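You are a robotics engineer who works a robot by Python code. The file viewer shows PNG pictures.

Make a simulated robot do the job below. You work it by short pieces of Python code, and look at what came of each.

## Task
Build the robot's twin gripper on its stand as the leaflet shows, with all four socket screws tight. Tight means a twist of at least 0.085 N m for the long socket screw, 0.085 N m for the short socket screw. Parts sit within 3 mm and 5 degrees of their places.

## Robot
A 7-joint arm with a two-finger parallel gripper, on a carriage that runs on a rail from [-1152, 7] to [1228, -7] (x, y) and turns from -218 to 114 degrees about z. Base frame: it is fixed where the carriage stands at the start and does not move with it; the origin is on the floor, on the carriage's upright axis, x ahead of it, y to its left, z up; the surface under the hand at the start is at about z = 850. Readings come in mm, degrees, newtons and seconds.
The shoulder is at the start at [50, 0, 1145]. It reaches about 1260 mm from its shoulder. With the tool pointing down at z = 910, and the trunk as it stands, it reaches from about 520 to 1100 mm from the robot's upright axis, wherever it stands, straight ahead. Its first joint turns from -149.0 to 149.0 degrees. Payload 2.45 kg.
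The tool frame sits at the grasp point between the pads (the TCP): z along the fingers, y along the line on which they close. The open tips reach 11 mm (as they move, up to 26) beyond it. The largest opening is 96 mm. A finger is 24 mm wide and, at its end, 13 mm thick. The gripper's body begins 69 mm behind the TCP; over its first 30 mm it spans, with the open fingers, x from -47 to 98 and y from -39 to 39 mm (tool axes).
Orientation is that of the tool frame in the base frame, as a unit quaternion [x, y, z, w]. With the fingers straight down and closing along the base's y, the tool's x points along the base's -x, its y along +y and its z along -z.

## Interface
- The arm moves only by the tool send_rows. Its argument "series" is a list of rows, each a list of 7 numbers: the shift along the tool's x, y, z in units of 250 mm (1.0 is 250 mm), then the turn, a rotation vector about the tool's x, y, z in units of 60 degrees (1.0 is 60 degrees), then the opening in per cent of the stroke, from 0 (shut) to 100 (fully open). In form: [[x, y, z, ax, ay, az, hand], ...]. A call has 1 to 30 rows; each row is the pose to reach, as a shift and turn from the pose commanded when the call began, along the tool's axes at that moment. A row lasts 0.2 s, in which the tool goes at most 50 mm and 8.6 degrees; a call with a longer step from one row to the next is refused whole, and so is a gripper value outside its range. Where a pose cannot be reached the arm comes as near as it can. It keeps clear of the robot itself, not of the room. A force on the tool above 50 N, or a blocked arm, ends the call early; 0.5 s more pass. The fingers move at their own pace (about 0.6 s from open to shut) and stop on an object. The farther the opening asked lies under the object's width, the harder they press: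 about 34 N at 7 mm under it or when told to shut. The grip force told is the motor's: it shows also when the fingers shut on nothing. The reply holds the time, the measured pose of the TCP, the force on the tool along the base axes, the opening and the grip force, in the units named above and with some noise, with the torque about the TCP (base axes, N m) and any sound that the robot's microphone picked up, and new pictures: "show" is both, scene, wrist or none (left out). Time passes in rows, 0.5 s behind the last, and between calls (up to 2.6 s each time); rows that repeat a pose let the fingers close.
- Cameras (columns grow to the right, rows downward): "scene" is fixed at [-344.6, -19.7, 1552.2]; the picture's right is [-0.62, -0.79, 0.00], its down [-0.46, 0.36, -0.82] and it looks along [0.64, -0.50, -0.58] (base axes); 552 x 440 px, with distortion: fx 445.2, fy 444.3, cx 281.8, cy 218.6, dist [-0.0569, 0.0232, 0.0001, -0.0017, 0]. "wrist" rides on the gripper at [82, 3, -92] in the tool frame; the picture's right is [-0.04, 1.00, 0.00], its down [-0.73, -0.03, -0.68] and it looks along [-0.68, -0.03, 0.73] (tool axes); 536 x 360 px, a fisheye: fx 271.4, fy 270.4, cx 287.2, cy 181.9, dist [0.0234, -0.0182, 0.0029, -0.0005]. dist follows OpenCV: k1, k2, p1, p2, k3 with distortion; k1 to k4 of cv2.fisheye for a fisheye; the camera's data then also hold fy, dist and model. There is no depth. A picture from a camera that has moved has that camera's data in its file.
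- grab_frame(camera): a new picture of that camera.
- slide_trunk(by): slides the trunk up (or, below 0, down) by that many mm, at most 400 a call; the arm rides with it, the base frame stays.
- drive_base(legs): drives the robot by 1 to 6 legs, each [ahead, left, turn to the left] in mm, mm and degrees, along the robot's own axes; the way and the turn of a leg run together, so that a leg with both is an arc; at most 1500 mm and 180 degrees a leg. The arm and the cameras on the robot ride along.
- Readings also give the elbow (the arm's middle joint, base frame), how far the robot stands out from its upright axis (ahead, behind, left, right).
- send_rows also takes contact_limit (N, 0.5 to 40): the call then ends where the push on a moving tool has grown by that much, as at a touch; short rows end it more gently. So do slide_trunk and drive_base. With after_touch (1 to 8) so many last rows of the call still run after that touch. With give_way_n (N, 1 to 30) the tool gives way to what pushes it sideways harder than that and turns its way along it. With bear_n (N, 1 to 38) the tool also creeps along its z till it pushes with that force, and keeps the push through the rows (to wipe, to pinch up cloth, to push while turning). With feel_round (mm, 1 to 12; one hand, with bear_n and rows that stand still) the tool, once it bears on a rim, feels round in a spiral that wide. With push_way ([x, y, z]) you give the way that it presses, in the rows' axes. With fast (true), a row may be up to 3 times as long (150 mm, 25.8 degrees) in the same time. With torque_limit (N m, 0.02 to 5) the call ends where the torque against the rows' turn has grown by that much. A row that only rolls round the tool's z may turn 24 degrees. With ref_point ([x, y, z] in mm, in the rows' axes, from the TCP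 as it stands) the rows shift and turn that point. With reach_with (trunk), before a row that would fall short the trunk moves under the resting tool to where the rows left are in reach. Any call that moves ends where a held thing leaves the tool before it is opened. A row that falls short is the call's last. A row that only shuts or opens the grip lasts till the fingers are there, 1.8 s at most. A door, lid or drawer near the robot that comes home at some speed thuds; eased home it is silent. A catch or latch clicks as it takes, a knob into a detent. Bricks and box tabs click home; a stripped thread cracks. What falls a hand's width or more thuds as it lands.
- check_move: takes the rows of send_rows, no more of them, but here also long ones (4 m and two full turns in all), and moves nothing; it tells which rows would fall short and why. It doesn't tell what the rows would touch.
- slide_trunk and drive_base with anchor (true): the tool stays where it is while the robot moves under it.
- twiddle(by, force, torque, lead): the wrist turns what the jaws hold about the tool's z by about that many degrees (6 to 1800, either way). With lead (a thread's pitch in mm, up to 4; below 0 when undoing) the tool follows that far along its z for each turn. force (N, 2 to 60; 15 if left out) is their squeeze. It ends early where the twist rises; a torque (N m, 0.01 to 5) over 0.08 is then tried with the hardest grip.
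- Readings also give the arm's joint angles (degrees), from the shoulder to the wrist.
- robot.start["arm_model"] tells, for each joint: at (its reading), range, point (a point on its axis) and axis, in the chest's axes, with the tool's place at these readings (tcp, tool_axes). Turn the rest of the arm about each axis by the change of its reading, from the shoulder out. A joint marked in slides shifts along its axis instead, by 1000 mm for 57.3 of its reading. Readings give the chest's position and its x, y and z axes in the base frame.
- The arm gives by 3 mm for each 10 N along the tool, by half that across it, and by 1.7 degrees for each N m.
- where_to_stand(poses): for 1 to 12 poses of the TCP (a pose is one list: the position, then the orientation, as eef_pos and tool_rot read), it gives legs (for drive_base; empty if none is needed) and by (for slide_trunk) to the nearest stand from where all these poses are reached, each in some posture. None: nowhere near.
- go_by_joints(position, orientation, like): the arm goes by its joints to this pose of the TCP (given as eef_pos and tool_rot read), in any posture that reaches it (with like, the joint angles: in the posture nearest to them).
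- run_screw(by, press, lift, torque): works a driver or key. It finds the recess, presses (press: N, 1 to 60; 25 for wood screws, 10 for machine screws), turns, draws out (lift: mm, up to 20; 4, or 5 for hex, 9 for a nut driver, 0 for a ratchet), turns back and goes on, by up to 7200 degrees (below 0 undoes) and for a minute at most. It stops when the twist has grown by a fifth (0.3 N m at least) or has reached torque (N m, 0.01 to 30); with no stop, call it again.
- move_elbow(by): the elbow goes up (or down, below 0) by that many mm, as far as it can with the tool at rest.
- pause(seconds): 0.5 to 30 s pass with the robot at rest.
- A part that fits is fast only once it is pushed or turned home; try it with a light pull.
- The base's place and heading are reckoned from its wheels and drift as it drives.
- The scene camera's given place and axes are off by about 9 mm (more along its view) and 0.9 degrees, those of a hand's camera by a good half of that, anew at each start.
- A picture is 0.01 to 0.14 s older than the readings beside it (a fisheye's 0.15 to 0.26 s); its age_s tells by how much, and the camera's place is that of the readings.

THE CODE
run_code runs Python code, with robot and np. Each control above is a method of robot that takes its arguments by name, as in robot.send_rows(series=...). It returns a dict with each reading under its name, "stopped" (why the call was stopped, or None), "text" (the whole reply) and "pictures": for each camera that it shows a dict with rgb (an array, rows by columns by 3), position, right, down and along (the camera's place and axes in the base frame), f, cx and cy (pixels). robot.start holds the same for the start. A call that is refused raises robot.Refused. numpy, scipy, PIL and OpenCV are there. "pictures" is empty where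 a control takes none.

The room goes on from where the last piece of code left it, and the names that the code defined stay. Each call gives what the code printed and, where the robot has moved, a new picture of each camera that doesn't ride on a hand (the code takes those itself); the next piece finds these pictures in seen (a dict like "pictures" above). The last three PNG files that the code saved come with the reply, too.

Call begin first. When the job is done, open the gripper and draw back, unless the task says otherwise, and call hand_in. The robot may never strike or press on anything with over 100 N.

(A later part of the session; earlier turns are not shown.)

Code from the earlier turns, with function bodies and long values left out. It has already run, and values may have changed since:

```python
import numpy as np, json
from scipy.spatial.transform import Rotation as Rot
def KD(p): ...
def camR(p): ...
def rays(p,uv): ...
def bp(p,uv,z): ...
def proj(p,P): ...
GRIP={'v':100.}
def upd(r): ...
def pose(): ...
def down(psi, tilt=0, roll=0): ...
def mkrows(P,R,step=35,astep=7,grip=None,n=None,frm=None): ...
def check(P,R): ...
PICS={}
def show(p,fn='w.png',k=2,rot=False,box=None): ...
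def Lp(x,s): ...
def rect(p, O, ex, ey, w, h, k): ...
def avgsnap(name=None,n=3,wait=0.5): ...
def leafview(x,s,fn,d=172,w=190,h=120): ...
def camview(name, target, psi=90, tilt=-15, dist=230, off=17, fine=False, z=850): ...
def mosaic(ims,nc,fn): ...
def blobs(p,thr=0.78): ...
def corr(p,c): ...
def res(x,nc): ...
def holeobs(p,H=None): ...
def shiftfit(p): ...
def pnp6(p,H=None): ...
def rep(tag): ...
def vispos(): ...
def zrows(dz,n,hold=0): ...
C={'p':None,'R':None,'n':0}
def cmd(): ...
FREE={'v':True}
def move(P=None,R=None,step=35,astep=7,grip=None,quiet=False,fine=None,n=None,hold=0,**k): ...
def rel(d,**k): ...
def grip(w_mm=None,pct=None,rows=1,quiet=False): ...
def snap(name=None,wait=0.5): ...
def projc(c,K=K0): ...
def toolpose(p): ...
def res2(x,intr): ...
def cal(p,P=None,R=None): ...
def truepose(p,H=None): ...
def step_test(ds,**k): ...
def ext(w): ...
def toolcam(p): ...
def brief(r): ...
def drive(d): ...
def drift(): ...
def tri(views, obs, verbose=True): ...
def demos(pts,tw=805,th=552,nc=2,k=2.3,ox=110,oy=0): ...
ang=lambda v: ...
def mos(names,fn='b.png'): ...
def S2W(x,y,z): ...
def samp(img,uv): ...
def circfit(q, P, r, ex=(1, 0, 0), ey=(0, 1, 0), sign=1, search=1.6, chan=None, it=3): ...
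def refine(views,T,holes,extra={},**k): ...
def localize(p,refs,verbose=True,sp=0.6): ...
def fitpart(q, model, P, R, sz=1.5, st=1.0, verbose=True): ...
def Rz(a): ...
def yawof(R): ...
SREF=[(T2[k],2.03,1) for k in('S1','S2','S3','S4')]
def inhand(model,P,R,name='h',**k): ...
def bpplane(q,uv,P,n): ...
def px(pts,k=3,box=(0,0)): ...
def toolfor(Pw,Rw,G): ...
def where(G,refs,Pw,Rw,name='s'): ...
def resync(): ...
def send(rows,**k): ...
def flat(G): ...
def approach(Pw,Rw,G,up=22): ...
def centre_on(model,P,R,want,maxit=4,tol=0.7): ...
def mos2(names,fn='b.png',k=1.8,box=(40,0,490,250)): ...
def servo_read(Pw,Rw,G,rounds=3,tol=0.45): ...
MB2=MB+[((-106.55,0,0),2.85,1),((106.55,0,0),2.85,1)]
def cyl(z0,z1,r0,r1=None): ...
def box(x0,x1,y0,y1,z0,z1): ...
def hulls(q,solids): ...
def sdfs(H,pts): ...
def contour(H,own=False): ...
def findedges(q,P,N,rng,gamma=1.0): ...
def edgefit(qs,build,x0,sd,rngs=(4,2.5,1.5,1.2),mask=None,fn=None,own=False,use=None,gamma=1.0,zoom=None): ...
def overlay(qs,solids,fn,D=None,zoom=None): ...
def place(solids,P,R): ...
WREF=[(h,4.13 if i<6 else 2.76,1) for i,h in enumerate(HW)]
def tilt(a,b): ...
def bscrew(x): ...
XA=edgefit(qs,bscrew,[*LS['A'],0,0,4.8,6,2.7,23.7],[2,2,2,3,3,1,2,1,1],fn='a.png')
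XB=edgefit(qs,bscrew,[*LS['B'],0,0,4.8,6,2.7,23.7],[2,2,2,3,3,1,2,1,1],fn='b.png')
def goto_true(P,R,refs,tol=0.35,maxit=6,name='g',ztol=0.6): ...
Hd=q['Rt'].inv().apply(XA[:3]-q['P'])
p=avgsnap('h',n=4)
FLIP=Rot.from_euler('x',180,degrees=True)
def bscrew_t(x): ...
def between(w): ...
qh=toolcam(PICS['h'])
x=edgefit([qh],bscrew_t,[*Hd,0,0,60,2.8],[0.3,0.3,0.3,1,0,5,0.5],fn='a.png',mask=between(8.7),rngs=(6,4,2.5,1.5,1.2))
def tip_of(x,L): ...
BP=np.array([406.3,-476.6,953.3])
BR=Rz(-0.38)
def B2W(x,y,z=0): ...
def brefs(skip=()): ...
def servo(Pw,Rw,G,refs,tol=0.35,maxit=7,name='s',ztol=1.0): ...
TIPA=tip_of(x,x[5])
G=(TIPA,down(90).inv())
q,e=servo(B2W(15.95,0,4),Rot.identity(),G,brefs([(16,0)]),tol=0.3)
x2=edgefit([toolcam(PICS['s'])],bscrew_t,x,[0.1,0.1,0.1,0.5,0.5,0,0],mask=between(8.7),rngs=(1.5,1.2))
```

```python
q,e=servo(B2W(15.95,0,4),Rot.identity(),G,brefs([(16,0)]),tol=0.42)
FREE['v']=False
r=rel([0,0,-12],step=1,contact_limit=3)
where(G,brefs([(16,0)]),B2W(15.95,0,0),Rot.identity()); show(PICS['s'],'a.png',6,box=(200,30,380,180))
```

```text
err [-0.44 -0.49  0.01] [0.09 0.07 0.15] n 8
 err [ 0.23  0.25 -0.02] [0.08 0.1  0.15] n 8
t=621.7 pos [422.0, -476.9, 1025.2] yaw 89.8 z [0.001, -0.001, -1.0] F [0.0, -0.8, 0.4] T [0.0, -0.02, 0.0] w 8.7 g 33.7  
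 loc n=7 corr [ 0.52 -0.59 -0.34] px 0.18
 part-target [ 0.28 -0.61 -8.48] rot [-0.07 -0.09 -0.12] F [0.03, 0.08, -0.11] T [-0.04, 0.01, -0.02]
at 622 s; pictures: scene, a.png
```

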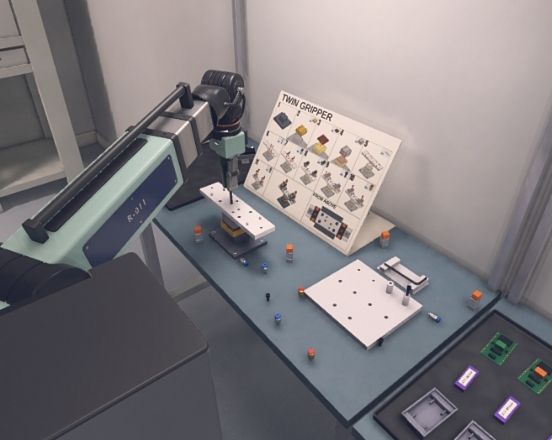

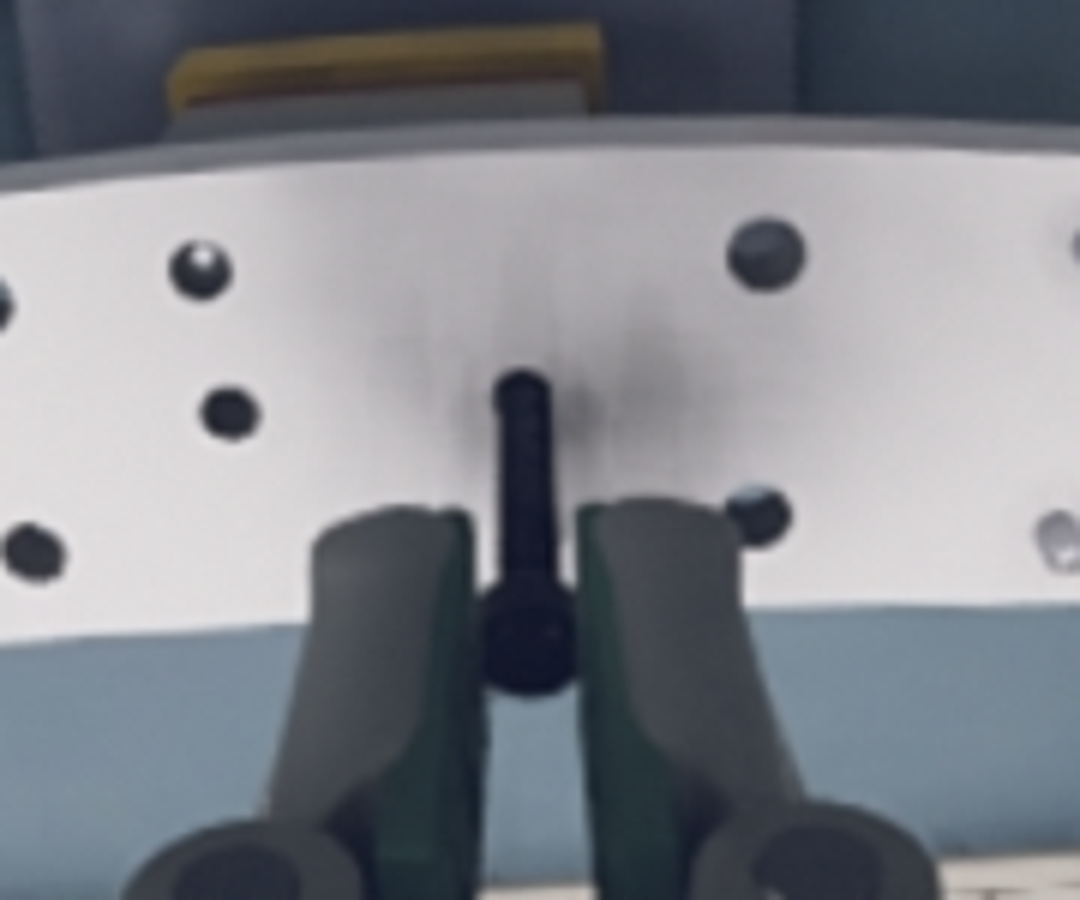

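```python
r=rel([0,0,-22],step=1.5,contact_limit=4)
where(G,brefs([(16,0)]),B2W(15.95,0,0),Rot.identity())
if not r['stopped']:
    r=rel([0,0,-21],step=1.2,contact_limit=4)
    where(G,brefs([(16,0)]),B2W(15.95,0,0),Rot.identity())
show(PICS['s'],'a.png',6,box=(200,30,380,180))
```

```text
t=625.6 pos [421.3, -476.4, 1002.2] yaw 89.8 z [0.001, -0.001, -1.0] F [0.4, -0.1, -0.3] T [0.02, 0.01, 0.01] w 8.7 g 33.8  
 loc n=8 corr [ 0.01 -0.33  0.35] px 0.17
 part-target [ -0.71  -0.96 -30.09] rot [-0.07 -0.11 -0.12] F [0.07, -0.19, 0.13] T [0.02, 0.0, 0.02]
t=630.1 pos [421.2, -477.9, 984.9] yaw 89.8 z [0.001, -0.001, -1.0] F [-0.4, -0.4, -0.9] T [0.02, 0.03, 0.02] w 8.7 g 34.0 STOP:stopped in row 17: touch 
 loc n=7 corr [-0.12  0.48 -0.74] px 0.15
 part-target [ -0.48  -0.47 -48.48] rot [-0.08 -0.11 -0.1 ] F [-0.68, -0.06, 0.0] T [0.02, 0.02, 0.01]
at 631 s; pictures: scene, a.png
```

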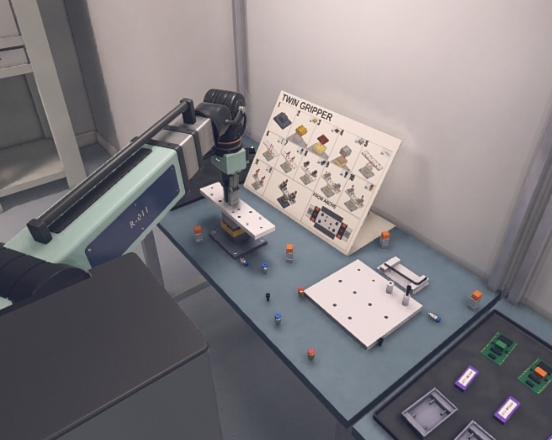

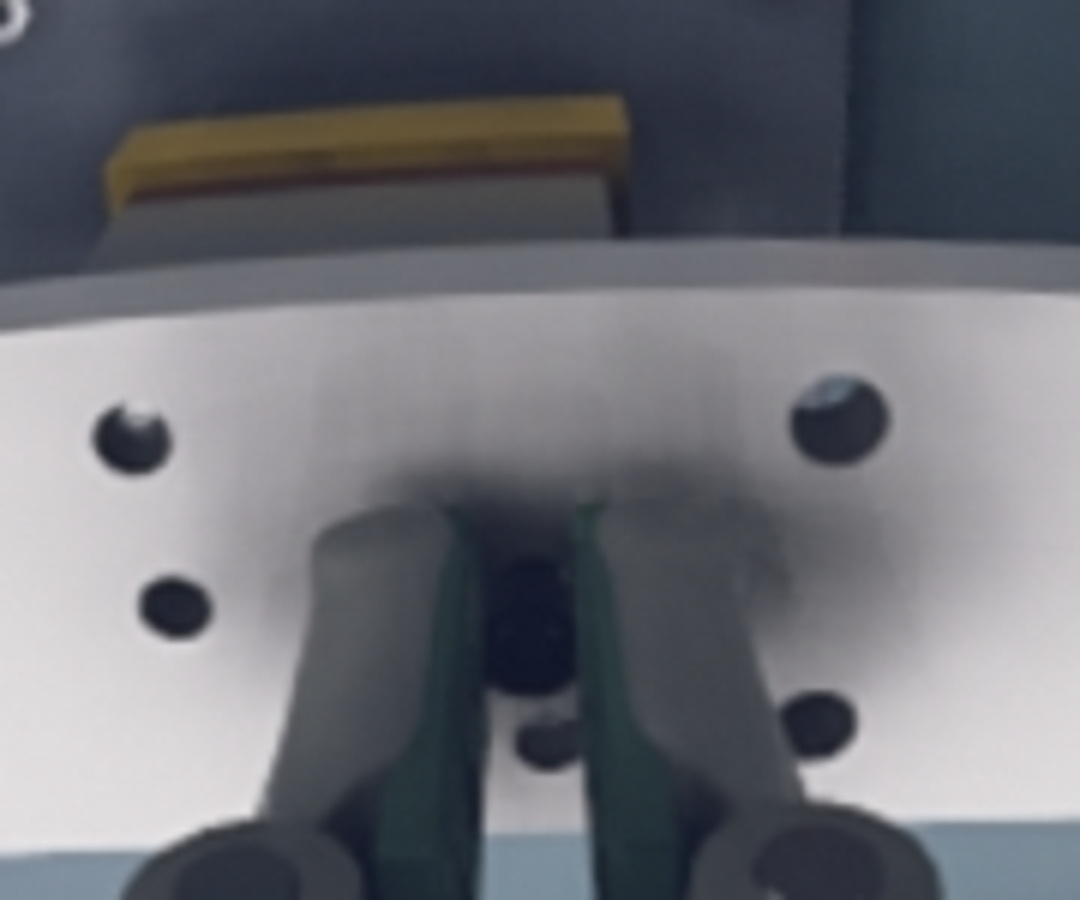

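```python
rel([0,0,-0.8],quiet=True)
def twid(**k):
    r=upd(robot.twiddle(**k)); resync(); GRIP['v']=100*r['grip_width']/96; brief(r); print(r['joint angles']); return r
r=twid(by=360,force=15,lead=0.8,torque=0.05)
print(r['text'])
p=avgsnap('s'); show(p,'a.png',3)
```

```text
t=655.7 pos [420.9, -478.1, 984.4] yaw 90.3 z [0.006, 0.0, -1.0] F [-0.06, 0.03, 0.13] T [-0.01, 0.04, 0.01] w 14.6 g 0.1  ['fingers rolled: 360.0', 'strokes: 4']
[60.8, 94.8, 2.5, 2.5, 0.3, -94.7, 29.0]
time: 655.7
eef_pos: [420.9, -478.1, 984.4]
tool_rot: [0.705, 0.709, 0.002, 0.002]
wrist_force: [-0.2, 0.1, 1.1]
mean force: [-0.06, 0.03, 0.13]
wrist_torque: [-0.01, 0.04, 0.01]
grip_width: 14.6
grasp_force: 0.1
joint angles: [60.8, 94.8, 2.5, 2.5, 0.3, -94.7, 29.0]
elbow: [371.7, -392.2, 1193.6]
trunk travel left (down, up): [-659.0, 51.0]
robot x, y, heading: [104.1, -1.8, 0.1]
stands out: [1337.0, 1465.0, 241.0, 527.0]
chest position: [103.1, -0.0, 1154.6]
chest axes: [[1.0, 0.0015, 0.0], [-0.0015, 1.0, 0.0], [0.0, 0.0, 1.0]]
fingers rolled: 360.0
strokes: 4
at 656 s; pictures: scene, a.png
```

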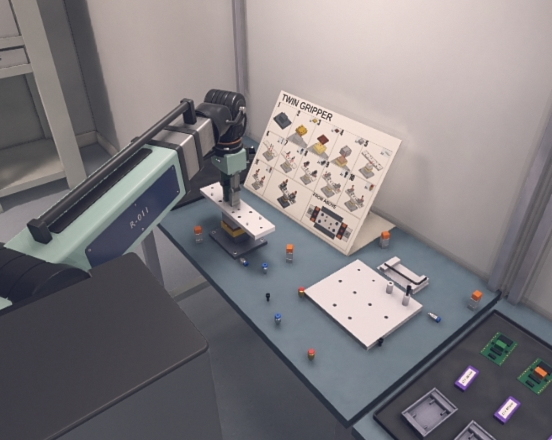

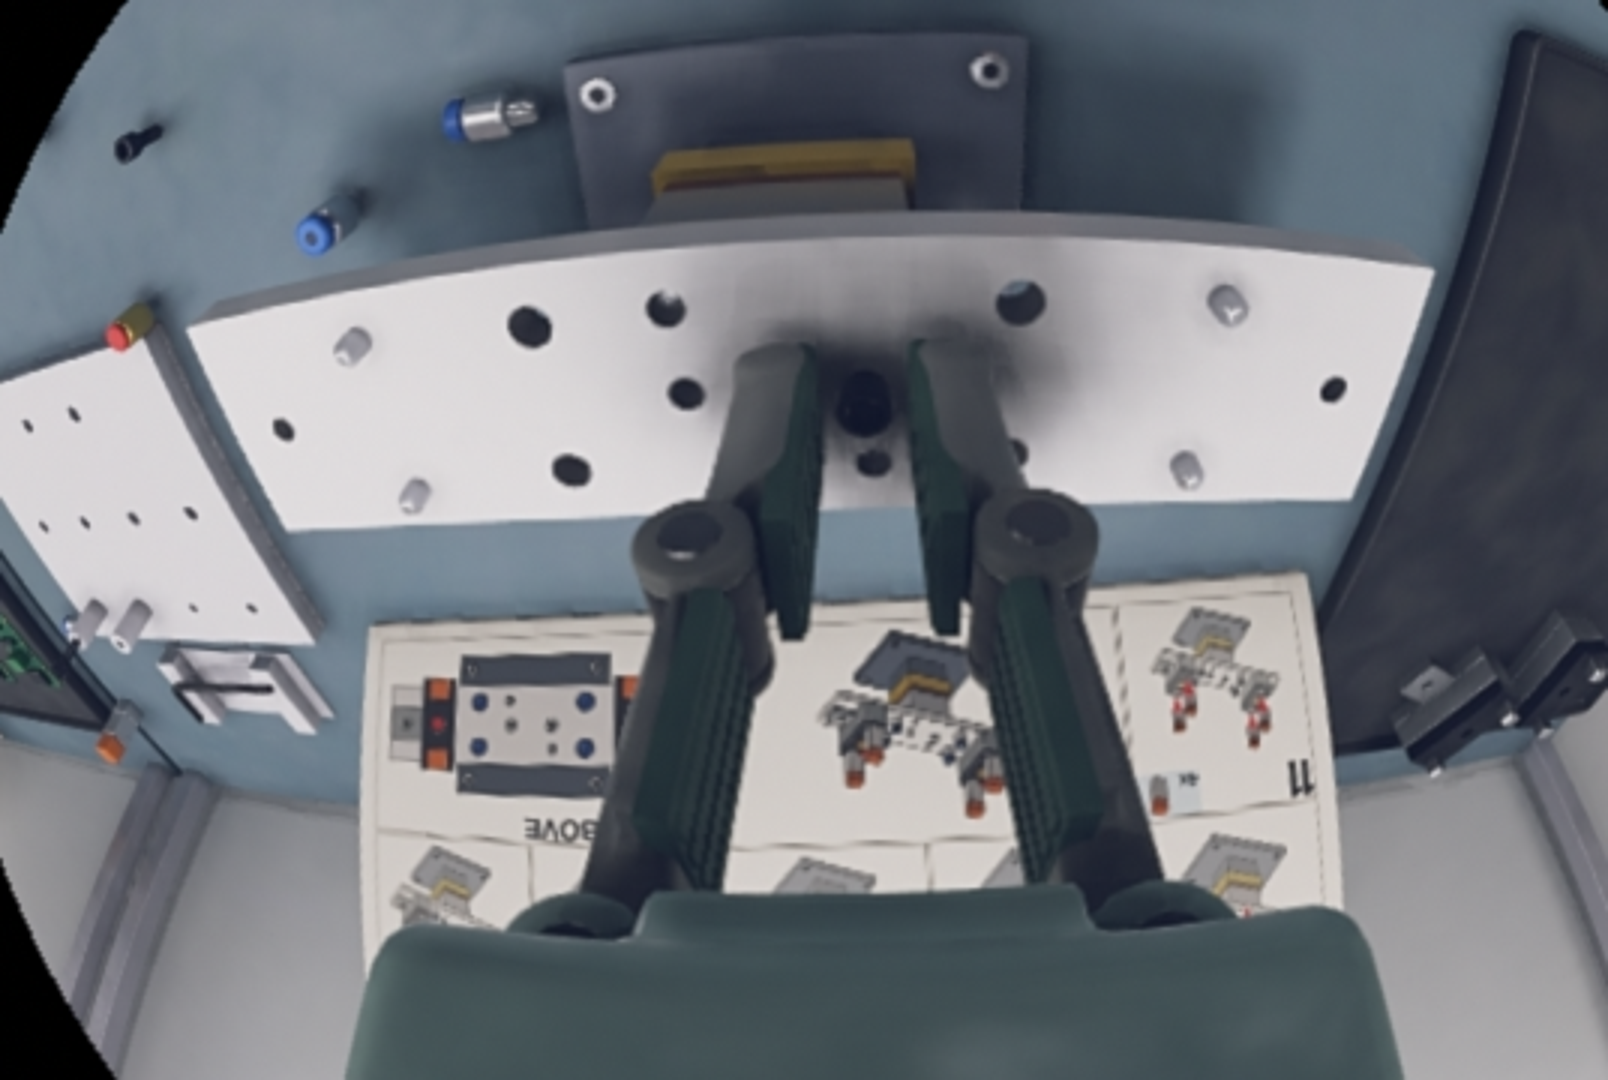

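```python
def bhead(x): return place([cyl(-5.3,0,4.62)],x[:3],Rot.identity())
def headfit(qs,P,sd=(0.4,0.4,2),fn='a.png'):
    x=edgefit(qs,bhead,P,sd,fn=fn,rngs=(2.5,1.5,1.2),gamma=0.6); return x
R_=brefs([(16,0)])
q1=localize(p,R_); print(headfit([q1],B2W(15.95-.4,-.4,8.5)))
rel([0,0,14],step=5,grip=100*40/96,quiet=True)
qs=[]
for ps in (90,140,190):
    move([*B2W(15.95,0)[:2],998],down(ps),quiet=True); qs.append(localize(avgsnap('s'),R_))
hA=headfit(qs,B2W(15.95-.4,-.4,8.5),(1,1,2)); print(hA,BR.inv().apply(hA-BP))
```

```text
loc n=8 corr [ 0.4   0.42 -0.69] px 0.19
[ 421.75 -477.19  961.44]
 loc n=7 corr [0.97 0.23 0.09] px 0.20
 loc n=6 corr [1.26 0.61 0.45] px 0.20
 loc n=8 corr [0.55 0.86 0.31] px 0.24
[ 421.84 -477.07  961.39] [15.54 -0.37  8.09]
at 664 s; pictures: scene, a.png
```

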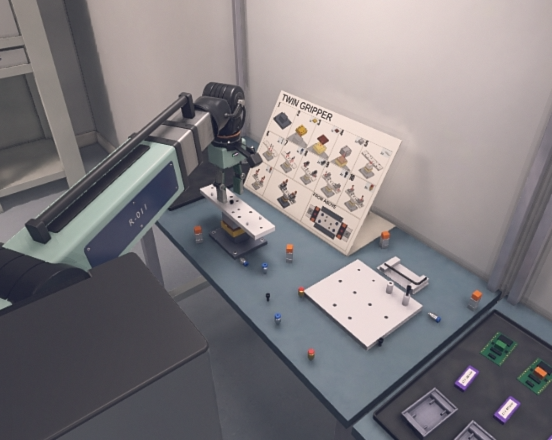

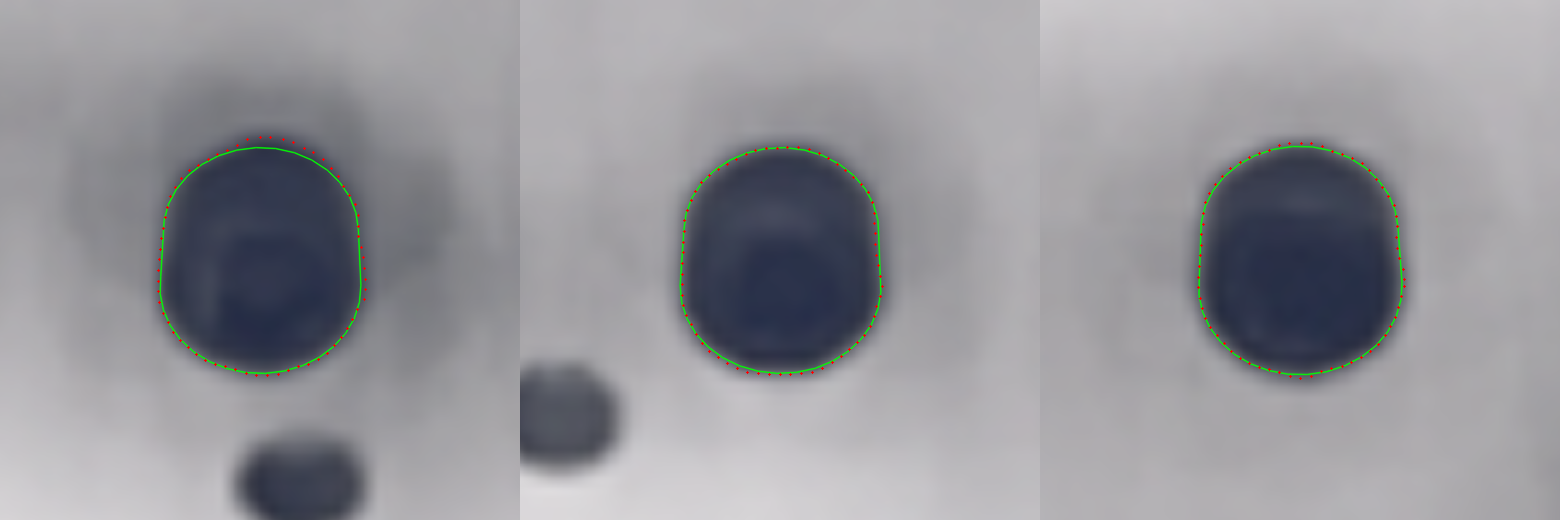

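```python
move([*C['p'][:2],1040],quiet=True); move([200,-540,1040],down(90),quiet=True); move([XB[0],XB[1],990],down(90),grip=100*24/96,quiet=True)
move([XB[0],XB[1],948],step=8,quiet=True); move([XB[0],XB[1],936.5],step=2,contact_limit=4)
q=goto_true([XB[0],XB[1],935.3],down(90),WREF,tol=0.5)
Hd=q['Rt'].inv().apply(XB[:3]-q['P']); print('head top in tool',Hd, 'axis in tool',q['Rt'].inv().apply(tilt(XB[3],XB[4]).apply([0,0,-57.6])))
grip(14); grip(pct=0,rows=2)
FREE['v']=False; r=rel([0,0,42],step=3,contact_limit=8); FREE['v']=True
rel([0,0,14],step=7); move([70,-585,C['p'][2]],step=15)
p=avgsnap('h',n=4)
x=edgefit([toolcam(p)],bscrew_t,[Hd[0],0,Hd[2],0,0,57.62,2.73],[0.2,0.3,0.2,1,1.5,0,0],fn='a.png',mask=between(8.7),rngs=(4,2.5,1.5,1.2)); print(x,tip_of(x,x[5]))
```

```text
t=673.1 pos [-6.9, -622.2, 937.1] yaw 89.8 z [-0.001, -0.001, -1.0] F [0.1, -0.6, -0.1] T [0.03, -0.06, 0.05] w 23.9 g 0.1  
 err [-0.35 -2.56 -1.11] n 6 rot [ 0.03 -0.11  0.29]
 err [ 0.08 -0.26  0.26] n 4 rot [-0.01 -0.1   0.23]
head top in tool [-0.27  0.11 21.57] axis in tool [ 0.68  0.31 57.6 ]
t=675.7 pos [-8.5, -624.7, 935.5] yaw 89.8 z [-0.001, -0.001, -1.0] F [-0.09, 0.01, -0.2] T [-0.01, 0.0, -0.02] w 13.9 g 0.1  
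t=676.5 pos [-8.5, -624.6, 935.7] yaw 89.8 z [-0.001, -0.001, -1.0] F [0.16, 0.27, 0.76] T [-0.02, -0.03, -0.01] w 9.1 g 33.8  
t=680.0 pos [-9.3, -625.1, 978.0] yaw 89.8 z [-0.001, -0.001, -1.0] F [-0.3, -0.4, -0.8] T [0.02, 0.02, 0.0] w 9.1 g 33.9  
t=681.1 pos [-8.9, -625.6, 991.2] yaw 89.8 z [-0.004, -0.001, -1.0] F [-0.1, 0.6, 0.0] T [-0.02, 0.01, 0.03] w 9.1 g 33.6  
t=682.8 pos [70.7, -583.4, 990.5] yaw 89.8 z [0.001, 0.004, -1.0] F [0.3, -0.1, -1.0] T [0.0, -0.02, -0.01] w 9.1 g 34.0  
[-0.33  0.07 21.48  0.11  0.56 57.62  2.73] [ 0.23 -0.05 79.1 ]
at 683 s; pictures: scene, a.png
```

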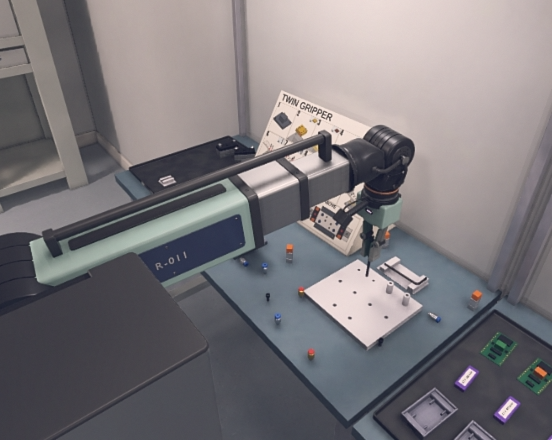

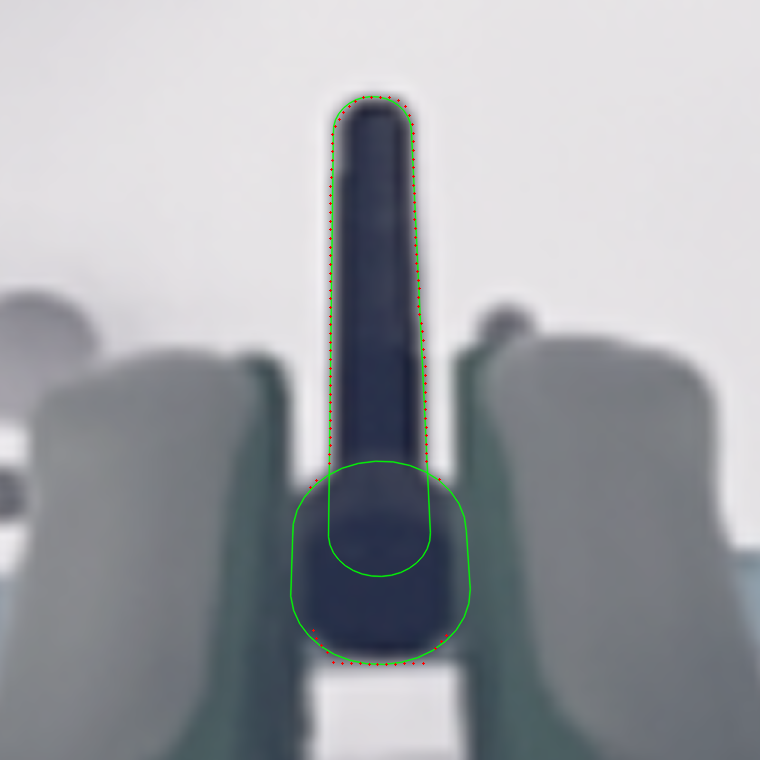

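```python
G=(tip_of(x,x[5]),down(90).inv()); R_=brefs([(16,0),(-16,0)]); T_=B2W(-15.95-.15,-.15,0)
move([70,-560,1065],step=20,quiet=True)
approach(T_+[0,0,4],Rot.identity(),G)
q,e=servo(T_+[0,0,4],Rot.identity(),G,R_,tol=0.45)
FREE['v']=False
if np.linalg.norm(e[:2])<0.55:
    for dz,st in ((-12,1),(-22,1.5),(-21,1.2)):
        r=rel([0,0,dz],step=st,contact_limit=3.5); where(G,R_,T_,Rot.identity())
        if r['stopped']: break
show(PICS['s'],'a.png',6,box=(200,30,380,180))
```

```text
t=689.9 pos [391.0, -477.6, 1036.0] yaw 90.3 z [0.0, 0.0, -1.0] F [-0.3, 0.1, 0.3] T [-0.02, 0.0, 0.03] w 9.1 g 33.9  
 err [-1.46 -0.21  0.3 ] [ 0.04  0.02 -0.44] n 8
 err [ 0.47 -0.52  0.32] [-0.3  -0.35  0.05] n 8
 err [ 0.02 -0.13  1.35] [-0.02  0.05  0.06] n 6
 err [0.66 0.6  0.3 ] [-0.04  0.03  0.09] n 8
 err [ 0.01 -0.09  0.4 ] [-0.05  0.06  0.05] n 8
t=697.2 pos [388.0, -474.8, 1025.1] yaw 89.8 z [0.001, 0.001, -1.0] F [0.1, 0.5, -0.2] T [-0.02, -0.03, 0.01] w 9.1 g 34.0  
 loc n=8 corr [ 0.96 -0.8   0.69] px 0.17
 part-target [ 0.02  0.05 -7.93] rot [ 0.07 -0.03 -0.06] F [-0.02, -0.06, -0.54] T [0.01, 0.01, -0.01]
t=701.1 pos [389.5, -478.0, 1002.2] yaw 89.8 z [0.001, 0.001, -1.0] F [0.0, 0.2, 0.4] T [-0.02, 0.01, -0.01] w 9.1 g 33.7  
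 loc n=8 corr [0.18 0.67 0.32] px 0.26
 part-target [  0.26  -0.34 -29.37] rot [ 0.05 -0.09 -0.06] F [0.33, 0.48, 0.01] T [0.02, -0.01, -0.02]
t=705.7 pos [388.6, -477.0, 983.3] yaw 89.8 z [0.001, 0.001, -1.0] F [-1.1, 0.9, 0.0] T [0.01, -0.02, 0.02] w 9.1 g 33.8 STOP:stopped in row 18: touch 
 loc n=8 corr [0.2  0.74 0.67] px 0.19
 part-target [ -0.22   0.28 -48.23] rot [ 0.04 -0.05 -0.03] F [-1.04, 0.53, 0.01] T [0.05, 0.05, 0.03]
at 706 s; pictures: scene, a.png
```

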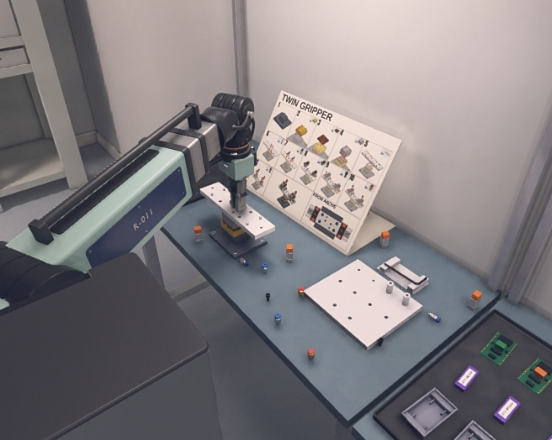

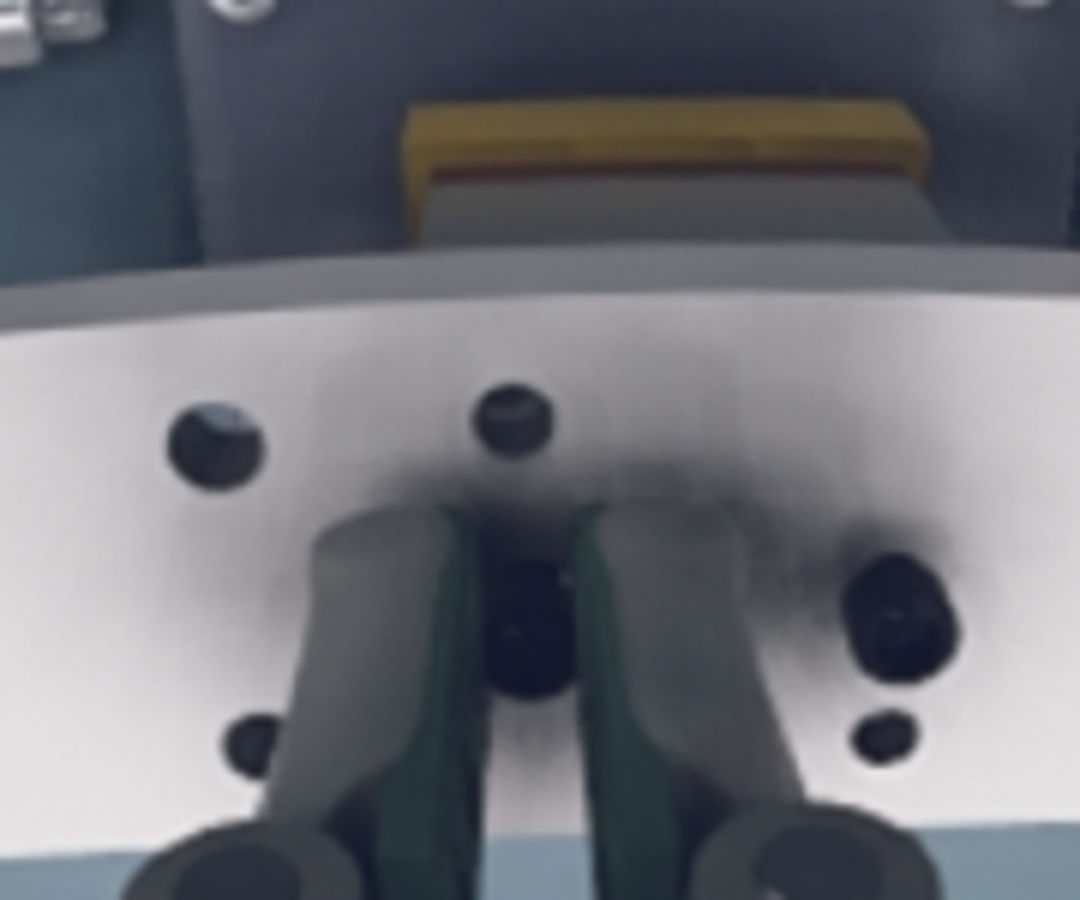

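```python
r=twid(by=1080,force=15,lead=0.8,torque=0.05)
p=avgsnap('s'); q1=localize(p,R_); hB=headfit([q1],B2W(-16.2,-.2,6.6),(0.4,0.25,2)); print(BR.inv().apply(hB-BP),'tcp',BR.inv().apply(q1['P']-BP),'tips above beam',q1['P'][2]-26.6-BP[2])
```

```text
t=771.5 pos [390.2, -477.7, 983.6] yaw 89.5 z [-0.001, -0.001, -1.0] F [-0.05, 0.05, 0.21] T [0.02, -0.01, 0.01] w 15.1 g 0.0  ['fingers rolled: 1080.0', 'strokes: 8']
[63.6, 94.8, 2.1, 2.1, 0.0, -94.7, 27.0]
 loc n=7 corr [ 0.11  1.21 -0.32] px 0.24
[-16.29  -0.03   6.19] tcp [-16.19  -0.49  28.87] tips above beam 2.274533558185567
at 772 s; pictures: scene, a.png
```

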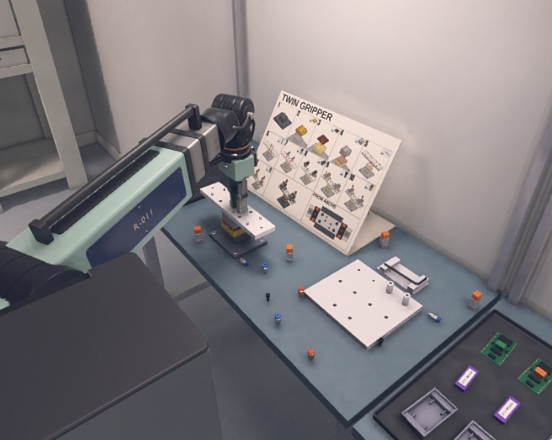

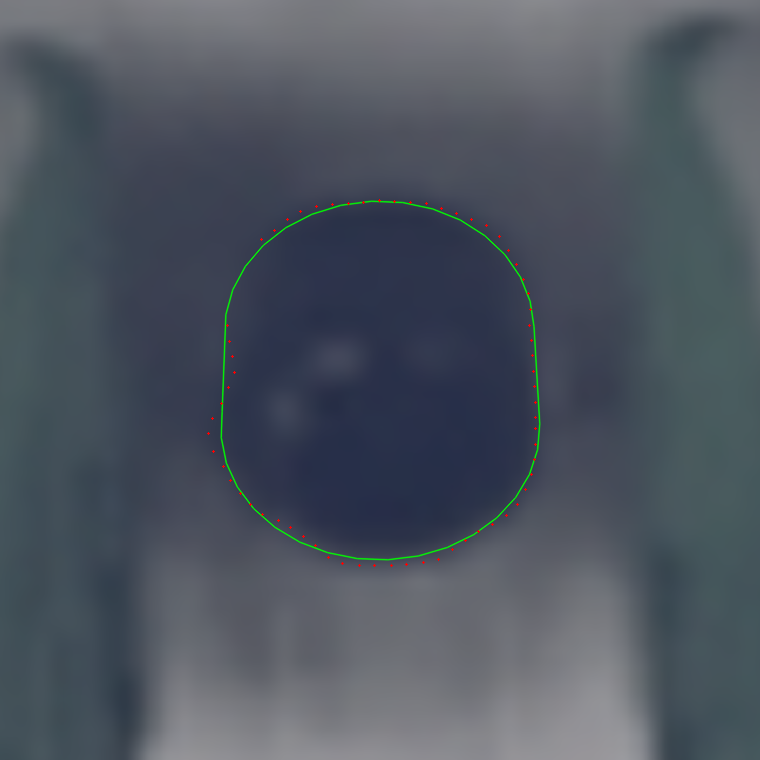

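```python
r=twid(by=720,force=15,lead=1.0,torque=0.15); print(r['text'].split('chest axes')[1])
p=avgsnap('s'); q1=localize(p,R_); hB=headfit([q1],B2W(-16.2,-.2,5.4),(0.4,0.25,2)); print(BR.inv().apply(hB-BP),'tcp',BR.inv().apply(q1['P']-BP),'tips above beam',q1['P'][2]-26.6-BP[2])
```

```text
t=811.4 pos [388.9, -476.4, 981.2] yaw 91.6 z [0.0, -0.006, -1.0] F [-0.13, -0.05, 0.26] T [0.04, 0.0, 0.02] w 15.1 g 0.0 STOP:the twist at the wrist rose to the torque asked for ['fingers rolled: 353.0', 'strokes: 6', 'stopped: the twist at the wrist rose to the torque asked for']
[63.6, 94.7, 2.1, 2.1, -0.1, -94.3, 24.9]
: [[1.0, 0.0015, 0.0], [-0.0015, 1.0, 0.0], [0.0, 0.0, 1.0]]
fingers rolled: 353.0
strokes: 6
stopped: the twist at the wrist rose to the torque asked for
 loc n=5 corr [ 1.1   0.04 -0.05] px 0.34
[-16.21  -0.11   5.03] tcp [-16.14  -0.7   28.23] tips above beam 1.6277225673713929
at 812 s; pictures: scene, a.png
```

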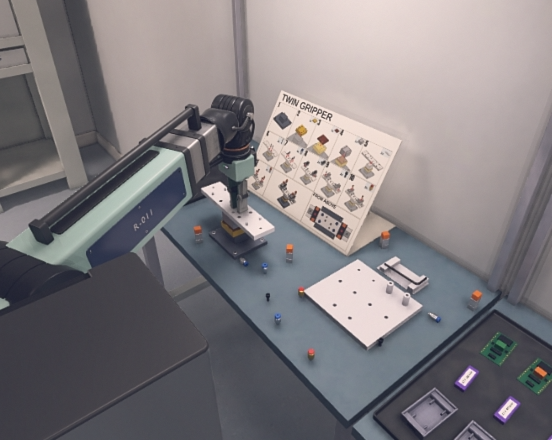

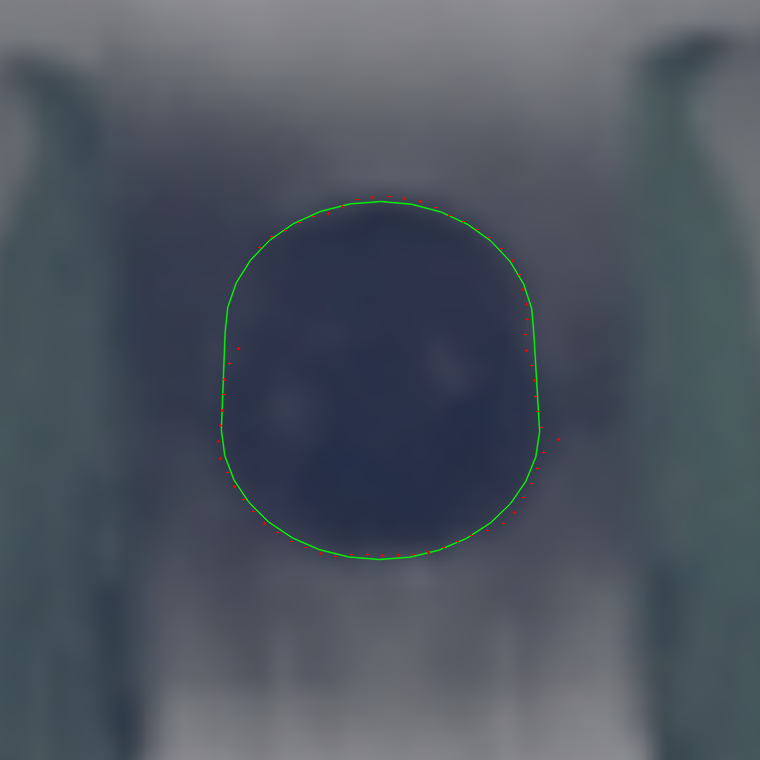

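```python
def ft(n=6):
    F=[];T=[]
    for i in range(n):
        r=upd(robot.pause(seconds=0.5)); F.append(r['mean force']); T.append(r['wrist_torque'])
    return np.mean(F,0),np.mean(T,0)
def roll(deg,n=None,grip=None,**k):
    n=n or max(1,int(np.ceil(abs(deg)/6))); g=GRIP['v'] if grip is None else grip
    return send([[0,0,0,0,0,deg*i/n/60,g] for i in range(1,n+1)],**k)
FREE['v']=False
print(ft()); grip(pct=0,rows=2); print(ft())
for i in range(4):
    r=roll(3); F,T=ft(); print(3*(i+1),'yaw %.1f'%yawof(pose()[1]),F,T.round(3).tolist(),[l for l in r['text'].split('\n') if 'sound' in l or 'hear' in l])
    if T[2]>0.2: break
```

```text
(array([ 0.09, -0.11, -0.06]), array([0.01, 0.02, 0.  ]))
t=816.0 pos [388.8, -476.4, 981.2] yaw 91.6 z [0.0, -0.006, -1.0] F [-0.08, -0.29, 0.31] T [0.0, 0.02, -0.01] w 8.8 g 33.8  
(array([-0.16, -0.3 ,  0.16]), array([-0.  ,  0.01, -0.01]))
3 yaw 88.5 [ 0.15 -0.01 -0.01] [0.003, 0.003, 0.057] []
6 yaw 85.8 [-0.19 -0.14 -0.  ] [0.003, 0.008, 0.037] []
9 yaw 82.7 [-0.02 -0.23 -0.  ] [-0.012, 0.002, 0.042] []
12 yaw 79.9 [-0.17 -0.06  0.21] [-0.013, 0.015, 0.055] []
at 834 s; pictures: scene
```

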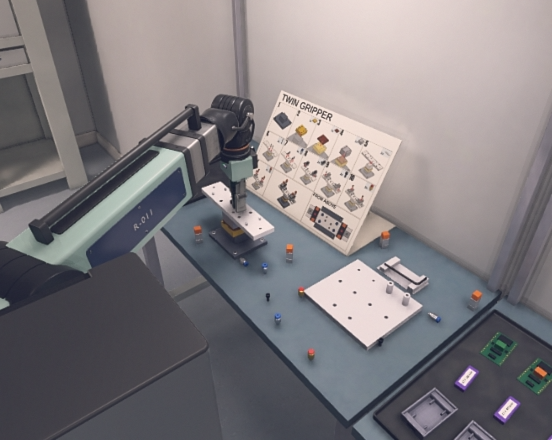

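```python
for tl in (0.06,0.1):
    r=roll(15,n=5,torque_limit=tl); brief(r)
    print([upd(robot.pause(seconds=0.5))['wrist_torque'][2] for i in range(6)])
```

```text
t=834.5 pos [388.8, -476.5, 981.2] yaw 79.4 z [-0.002, -0.004, -1.0] F [0.0, -1.2, 0.2] T [-0.01, -0.02, -0.06] w 8.8 g 34.2 STOP:stopped in row 2: the torque grew by the amount asked; the commanded pose is now the measured one 
[0.02, 0.03, 0.04, 0.04, 0.04, 0.04]
t=838.5 pos [388.8, -476.4, 981.2] yaw 77.2 z [-0.001, -0.006, -1.0] F [0.0, -0.3, 0.1] T [-0.01, 0.0, -0.09] w 8.8 g 33.8 STOP:stopped in row 3: the torque grew by the amount asked; the commanded pose is now the measured one 
[-0.01, -0.01, -0.03, -0.01, 0.01, 0.04]
at 842 s; pictures: scene
```

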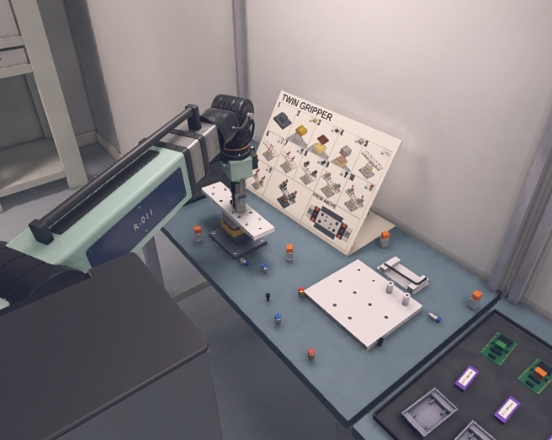

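```python
r=roll(15,n=5,torque_limit=0.15); brief(r)
grip(17); rel([0,0,14],step=5,quiet=True); FREE['v']=True
move([hA[0],hA[1],998],down(90),step=10,quiet=True); move([hA[0],hA[1],987],step=2,contact_limit=4)
q=goto_true([hA[0],hA[1],hA[2]-4.2+26.6],down(90),R_,tol=0.45)
r=twid(by=720,force=15,lead=1.0,torque=0.05)
p=avgsnap('s'); q1=localize(p,R_); h=headfit([q1],hA-[0,0,2],(0.4,0.25,2)); print(BR.inv().apply(h-BP),'tcp',BR.inv().apply(q1['P']-BP),'tips above beam',q1['P'][2]-26.6-BP[2])
```

```text
t=842.5 pos [388.7, -476.4, 981.2] yaw 75.0 z [-0.002, -0.007, -1.0] F [-0.1, -0.4, -0.3] T [-0.01, 0.01, -0.08] w 8.8 g 33.7 STOP:stopped in row 3: the torque grew by the amount asked; the commanded pose is now the measured one 
t=843.2 pos [388.7, -476.4, 981.2] yaw 75.0 z [-0.002, -0.007, -1.0] F [-0.06, 0.12, -0.12] T [0.02, 0.03, 0.03] w 16.9 g 0.2  
t=847.4 pos [422.1, -477.1, 985.8] yaw 90.2 z [0.001, -0.001, -1.0] F [-0.6, 0.2, 0.3] T [-0.03, -0.02, -0.04] w 16.9 g 0.0  
 err [-1.59  0.17 -1.44] n 3 rot [ 0.1   0.05 -0.21]
 err [-1.32 -2.39 -0.69] n 5 rot [ 0.09  0.05 -2.01]
 err [ 0.29  0.06 -0.64] n 4 rot [ 0.07 -0.01 -1.69]
 err [ 0.26  0.03 -0.68] n 4 rot [ 0.07 -0.   -1.68]
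 err [-0.56  0.48  0.33] n 5 rot [ 0.06 -0.   -1.93]
 err [0.45 0.37 0.69] n 4 rot [ 0.09 -0.01 -1.68]
t=897.1 pos [421.2, -477.7, 982.3] yaw 90.0 z [0.008, -0.011, -1.0] F [0.14, -0.07, 0.17] T [-0.02, -0.01, -0.01] w 14.9 g 0.1  ['fingers rolled: 720.0', 'strokes: 6']
[60.7, 94.6, 2.5, 2.5, 0.1, -93.8, 29.4]
 loc n=6 corr [0.06 1.65 0.09] px 0.22
[15.87 -0.15  5.84] tcp [15.76  0.18 28.85] tips above beam 2.253672807251405
at 898 s; pictures: scene, a.png
```

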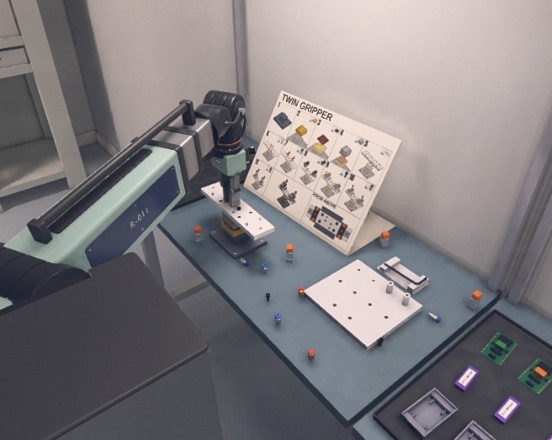

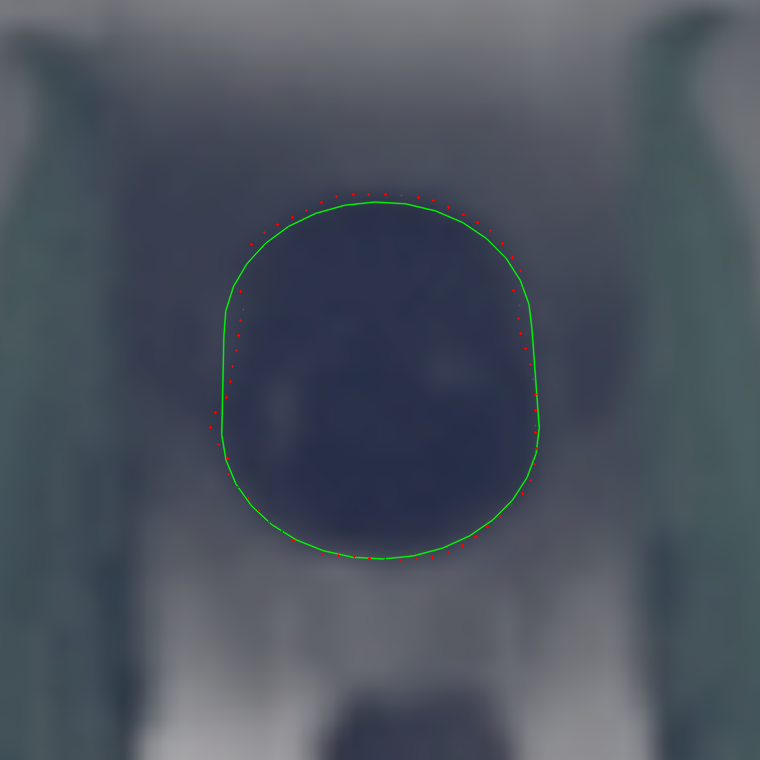

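```python
MB3=[m for m in MB2 if abs(m[0][1])>1 or abs(m[0][0])>50]
def beampose(views=((90,-10,180),(125,-10,180),(90,-22,190),(60,-10,180))):
    res_=[]
    for i,(ps,ti,di) in enumerate(views):
        p=camview('bm%d'%i,(405,-477,953),psi=ps,tilt=ti,dist=di,off=15); q=localize(p,SREF); f=fitpart(q,MB3,BP,BR)
        if f: res_.append(f)
    P=np.mean([f[0] for f in res_],0); R=Rot.concatenate([f[1] for f in res_]).mean(); print('beam',P,np.degrees(R.as_rotvec())); return P,R
rel([0,0,25],step=6,quiet=True); grip(60,quiet=True)
P_,Rb_=beampose(); show(PICS['bm0'],'a.png',3)
```

```text
bm0 [ 404.  -485.1 1019.9]
 loc n=2 corr [ 0.35 -0.13  0.35] px 0.06
 fit n=7 P [ 405.51 -477.22  953.45] d [-0.78 -0.62  0.15] rot [ 0.49 -0.28 -1.44] px 0.22
bm1 [ 405.9 -487.5 1017.9]
 loc n=2 corr [0.05 0.1  0.2 ] px 0.12
 fit n=6 P [ 405.34 -477.33  952.15] d [-0.96 -0.74 -1.15] rot [ 0.46 -0.03 -1.44] px 0.08
bm2 [ 402.3 -496.4 1024.3]
 loc n=1 corr [-0.09 -0.39 -0.01] px 0.02
 fit n=7 P [ 405.61 -477.34  953.21] d [-0.68 -0.75 -0.09] rot [ 0.13 -0.29 -1.47] px 0.14
bm3 [ 397.5 -484.3 1020.4]
 loc n=2 corr [ 0.49  0.15 -0.54] px 0.07
 fit n=7 P [ 405.63 -477.39  953.4 ] d [-0.66 -0.8   0.1 ] rot [ 0.07 -0.33 -1.41] px 0.18
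beam [ 405.52 -477.32  953.05] [ 0.29 -0.23 -1.82]
at 908 s; pictures: scene, a.png
```

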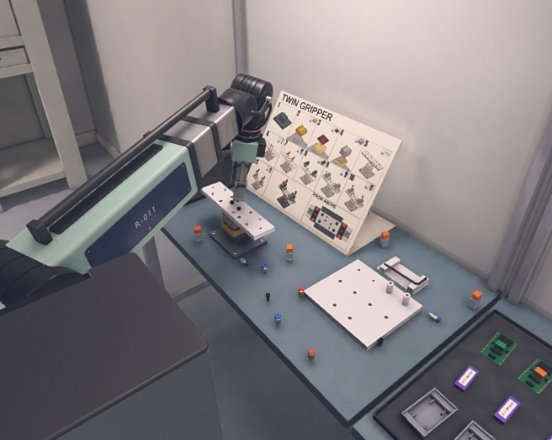

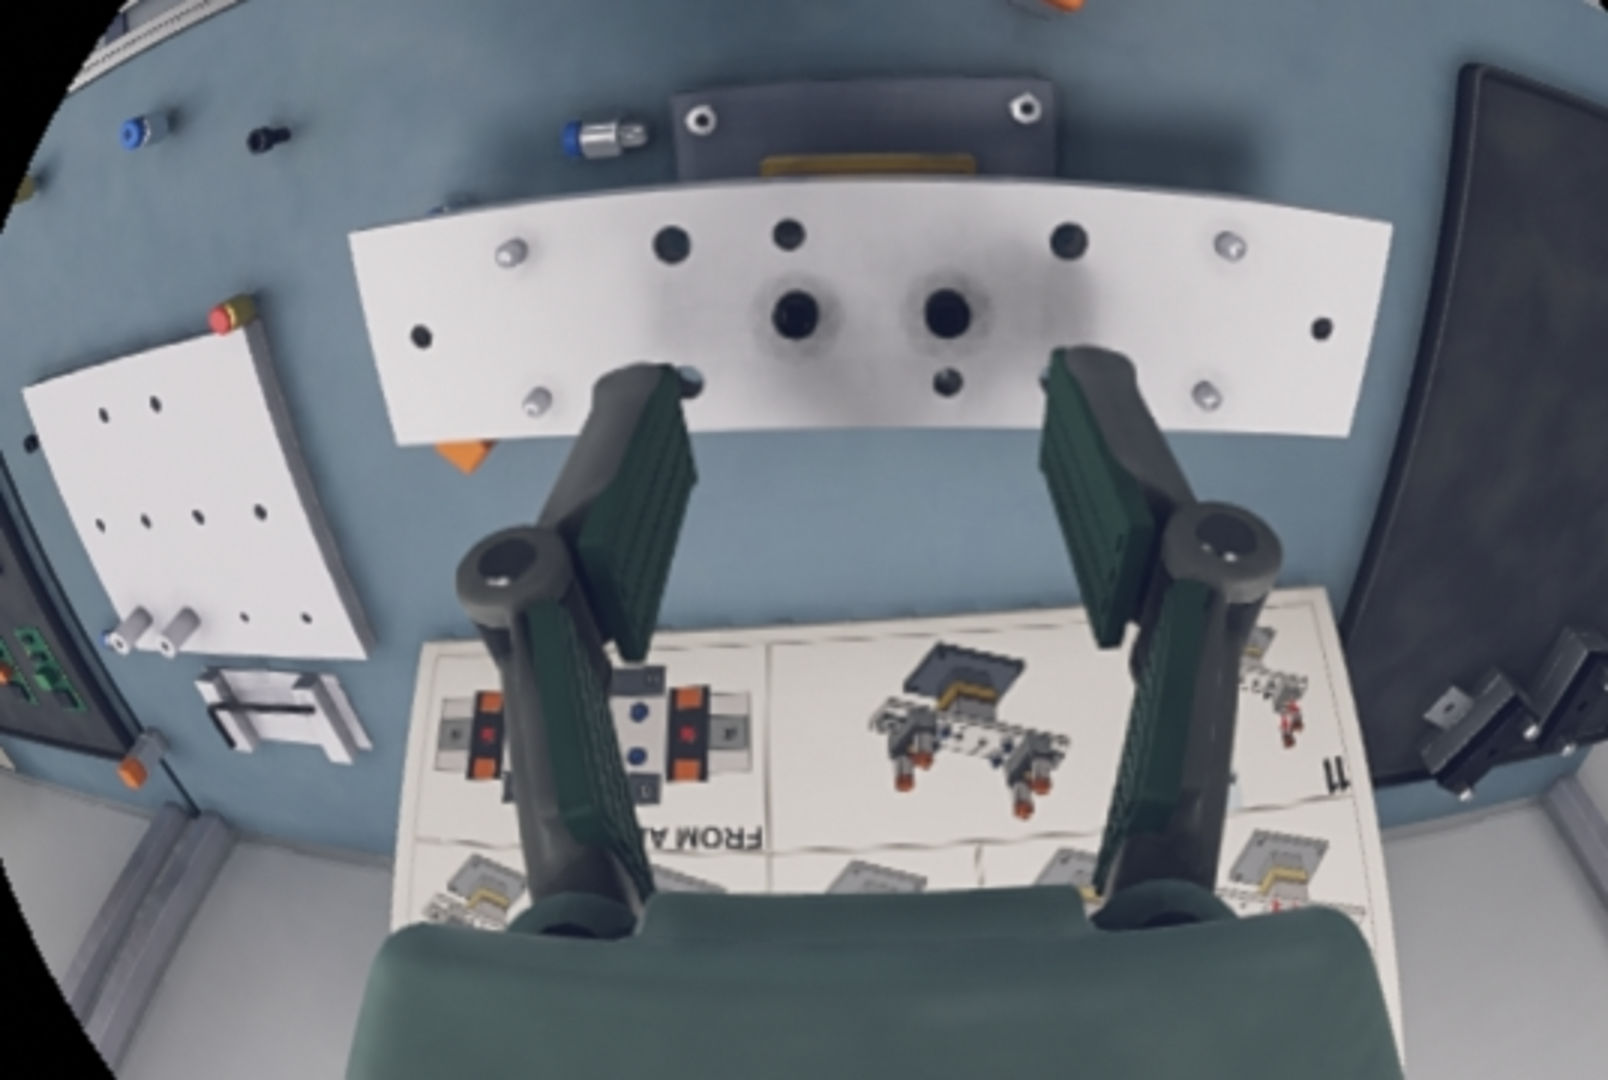

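```python
BP=np.array([405.5,-477.3,953.2]); BR=Rz(-1.82)
vs=[]
for i,(ps,ti,di) in enumerate(((90,25,190),(60,25,190),(120,25,190))):
    p=camview('sd%d'%i,(405,-452,925),psi=ps,tilt=ti,dist=di,off=12); vs.append(p)
qs=[localize(p,SREF) for p in vs]
mos(['sd0','sd1','sd2'])
```

```text
sd0 [ 400.8 -438.6  996.2]
sd1 [ 404.5 -437.6  994.5]
sd2 [ 405.3 -437.1  994.3]
 loc n=2 corr [0.13 0.45 0.34] px 0.17
 loc n=2 corr [-0.02  0.49  0.18] px 0.05
 loc n=2 corr [ 0.79 -0.09  0.15] px 0.15
at 912 s; pictures: scene, b.png
```

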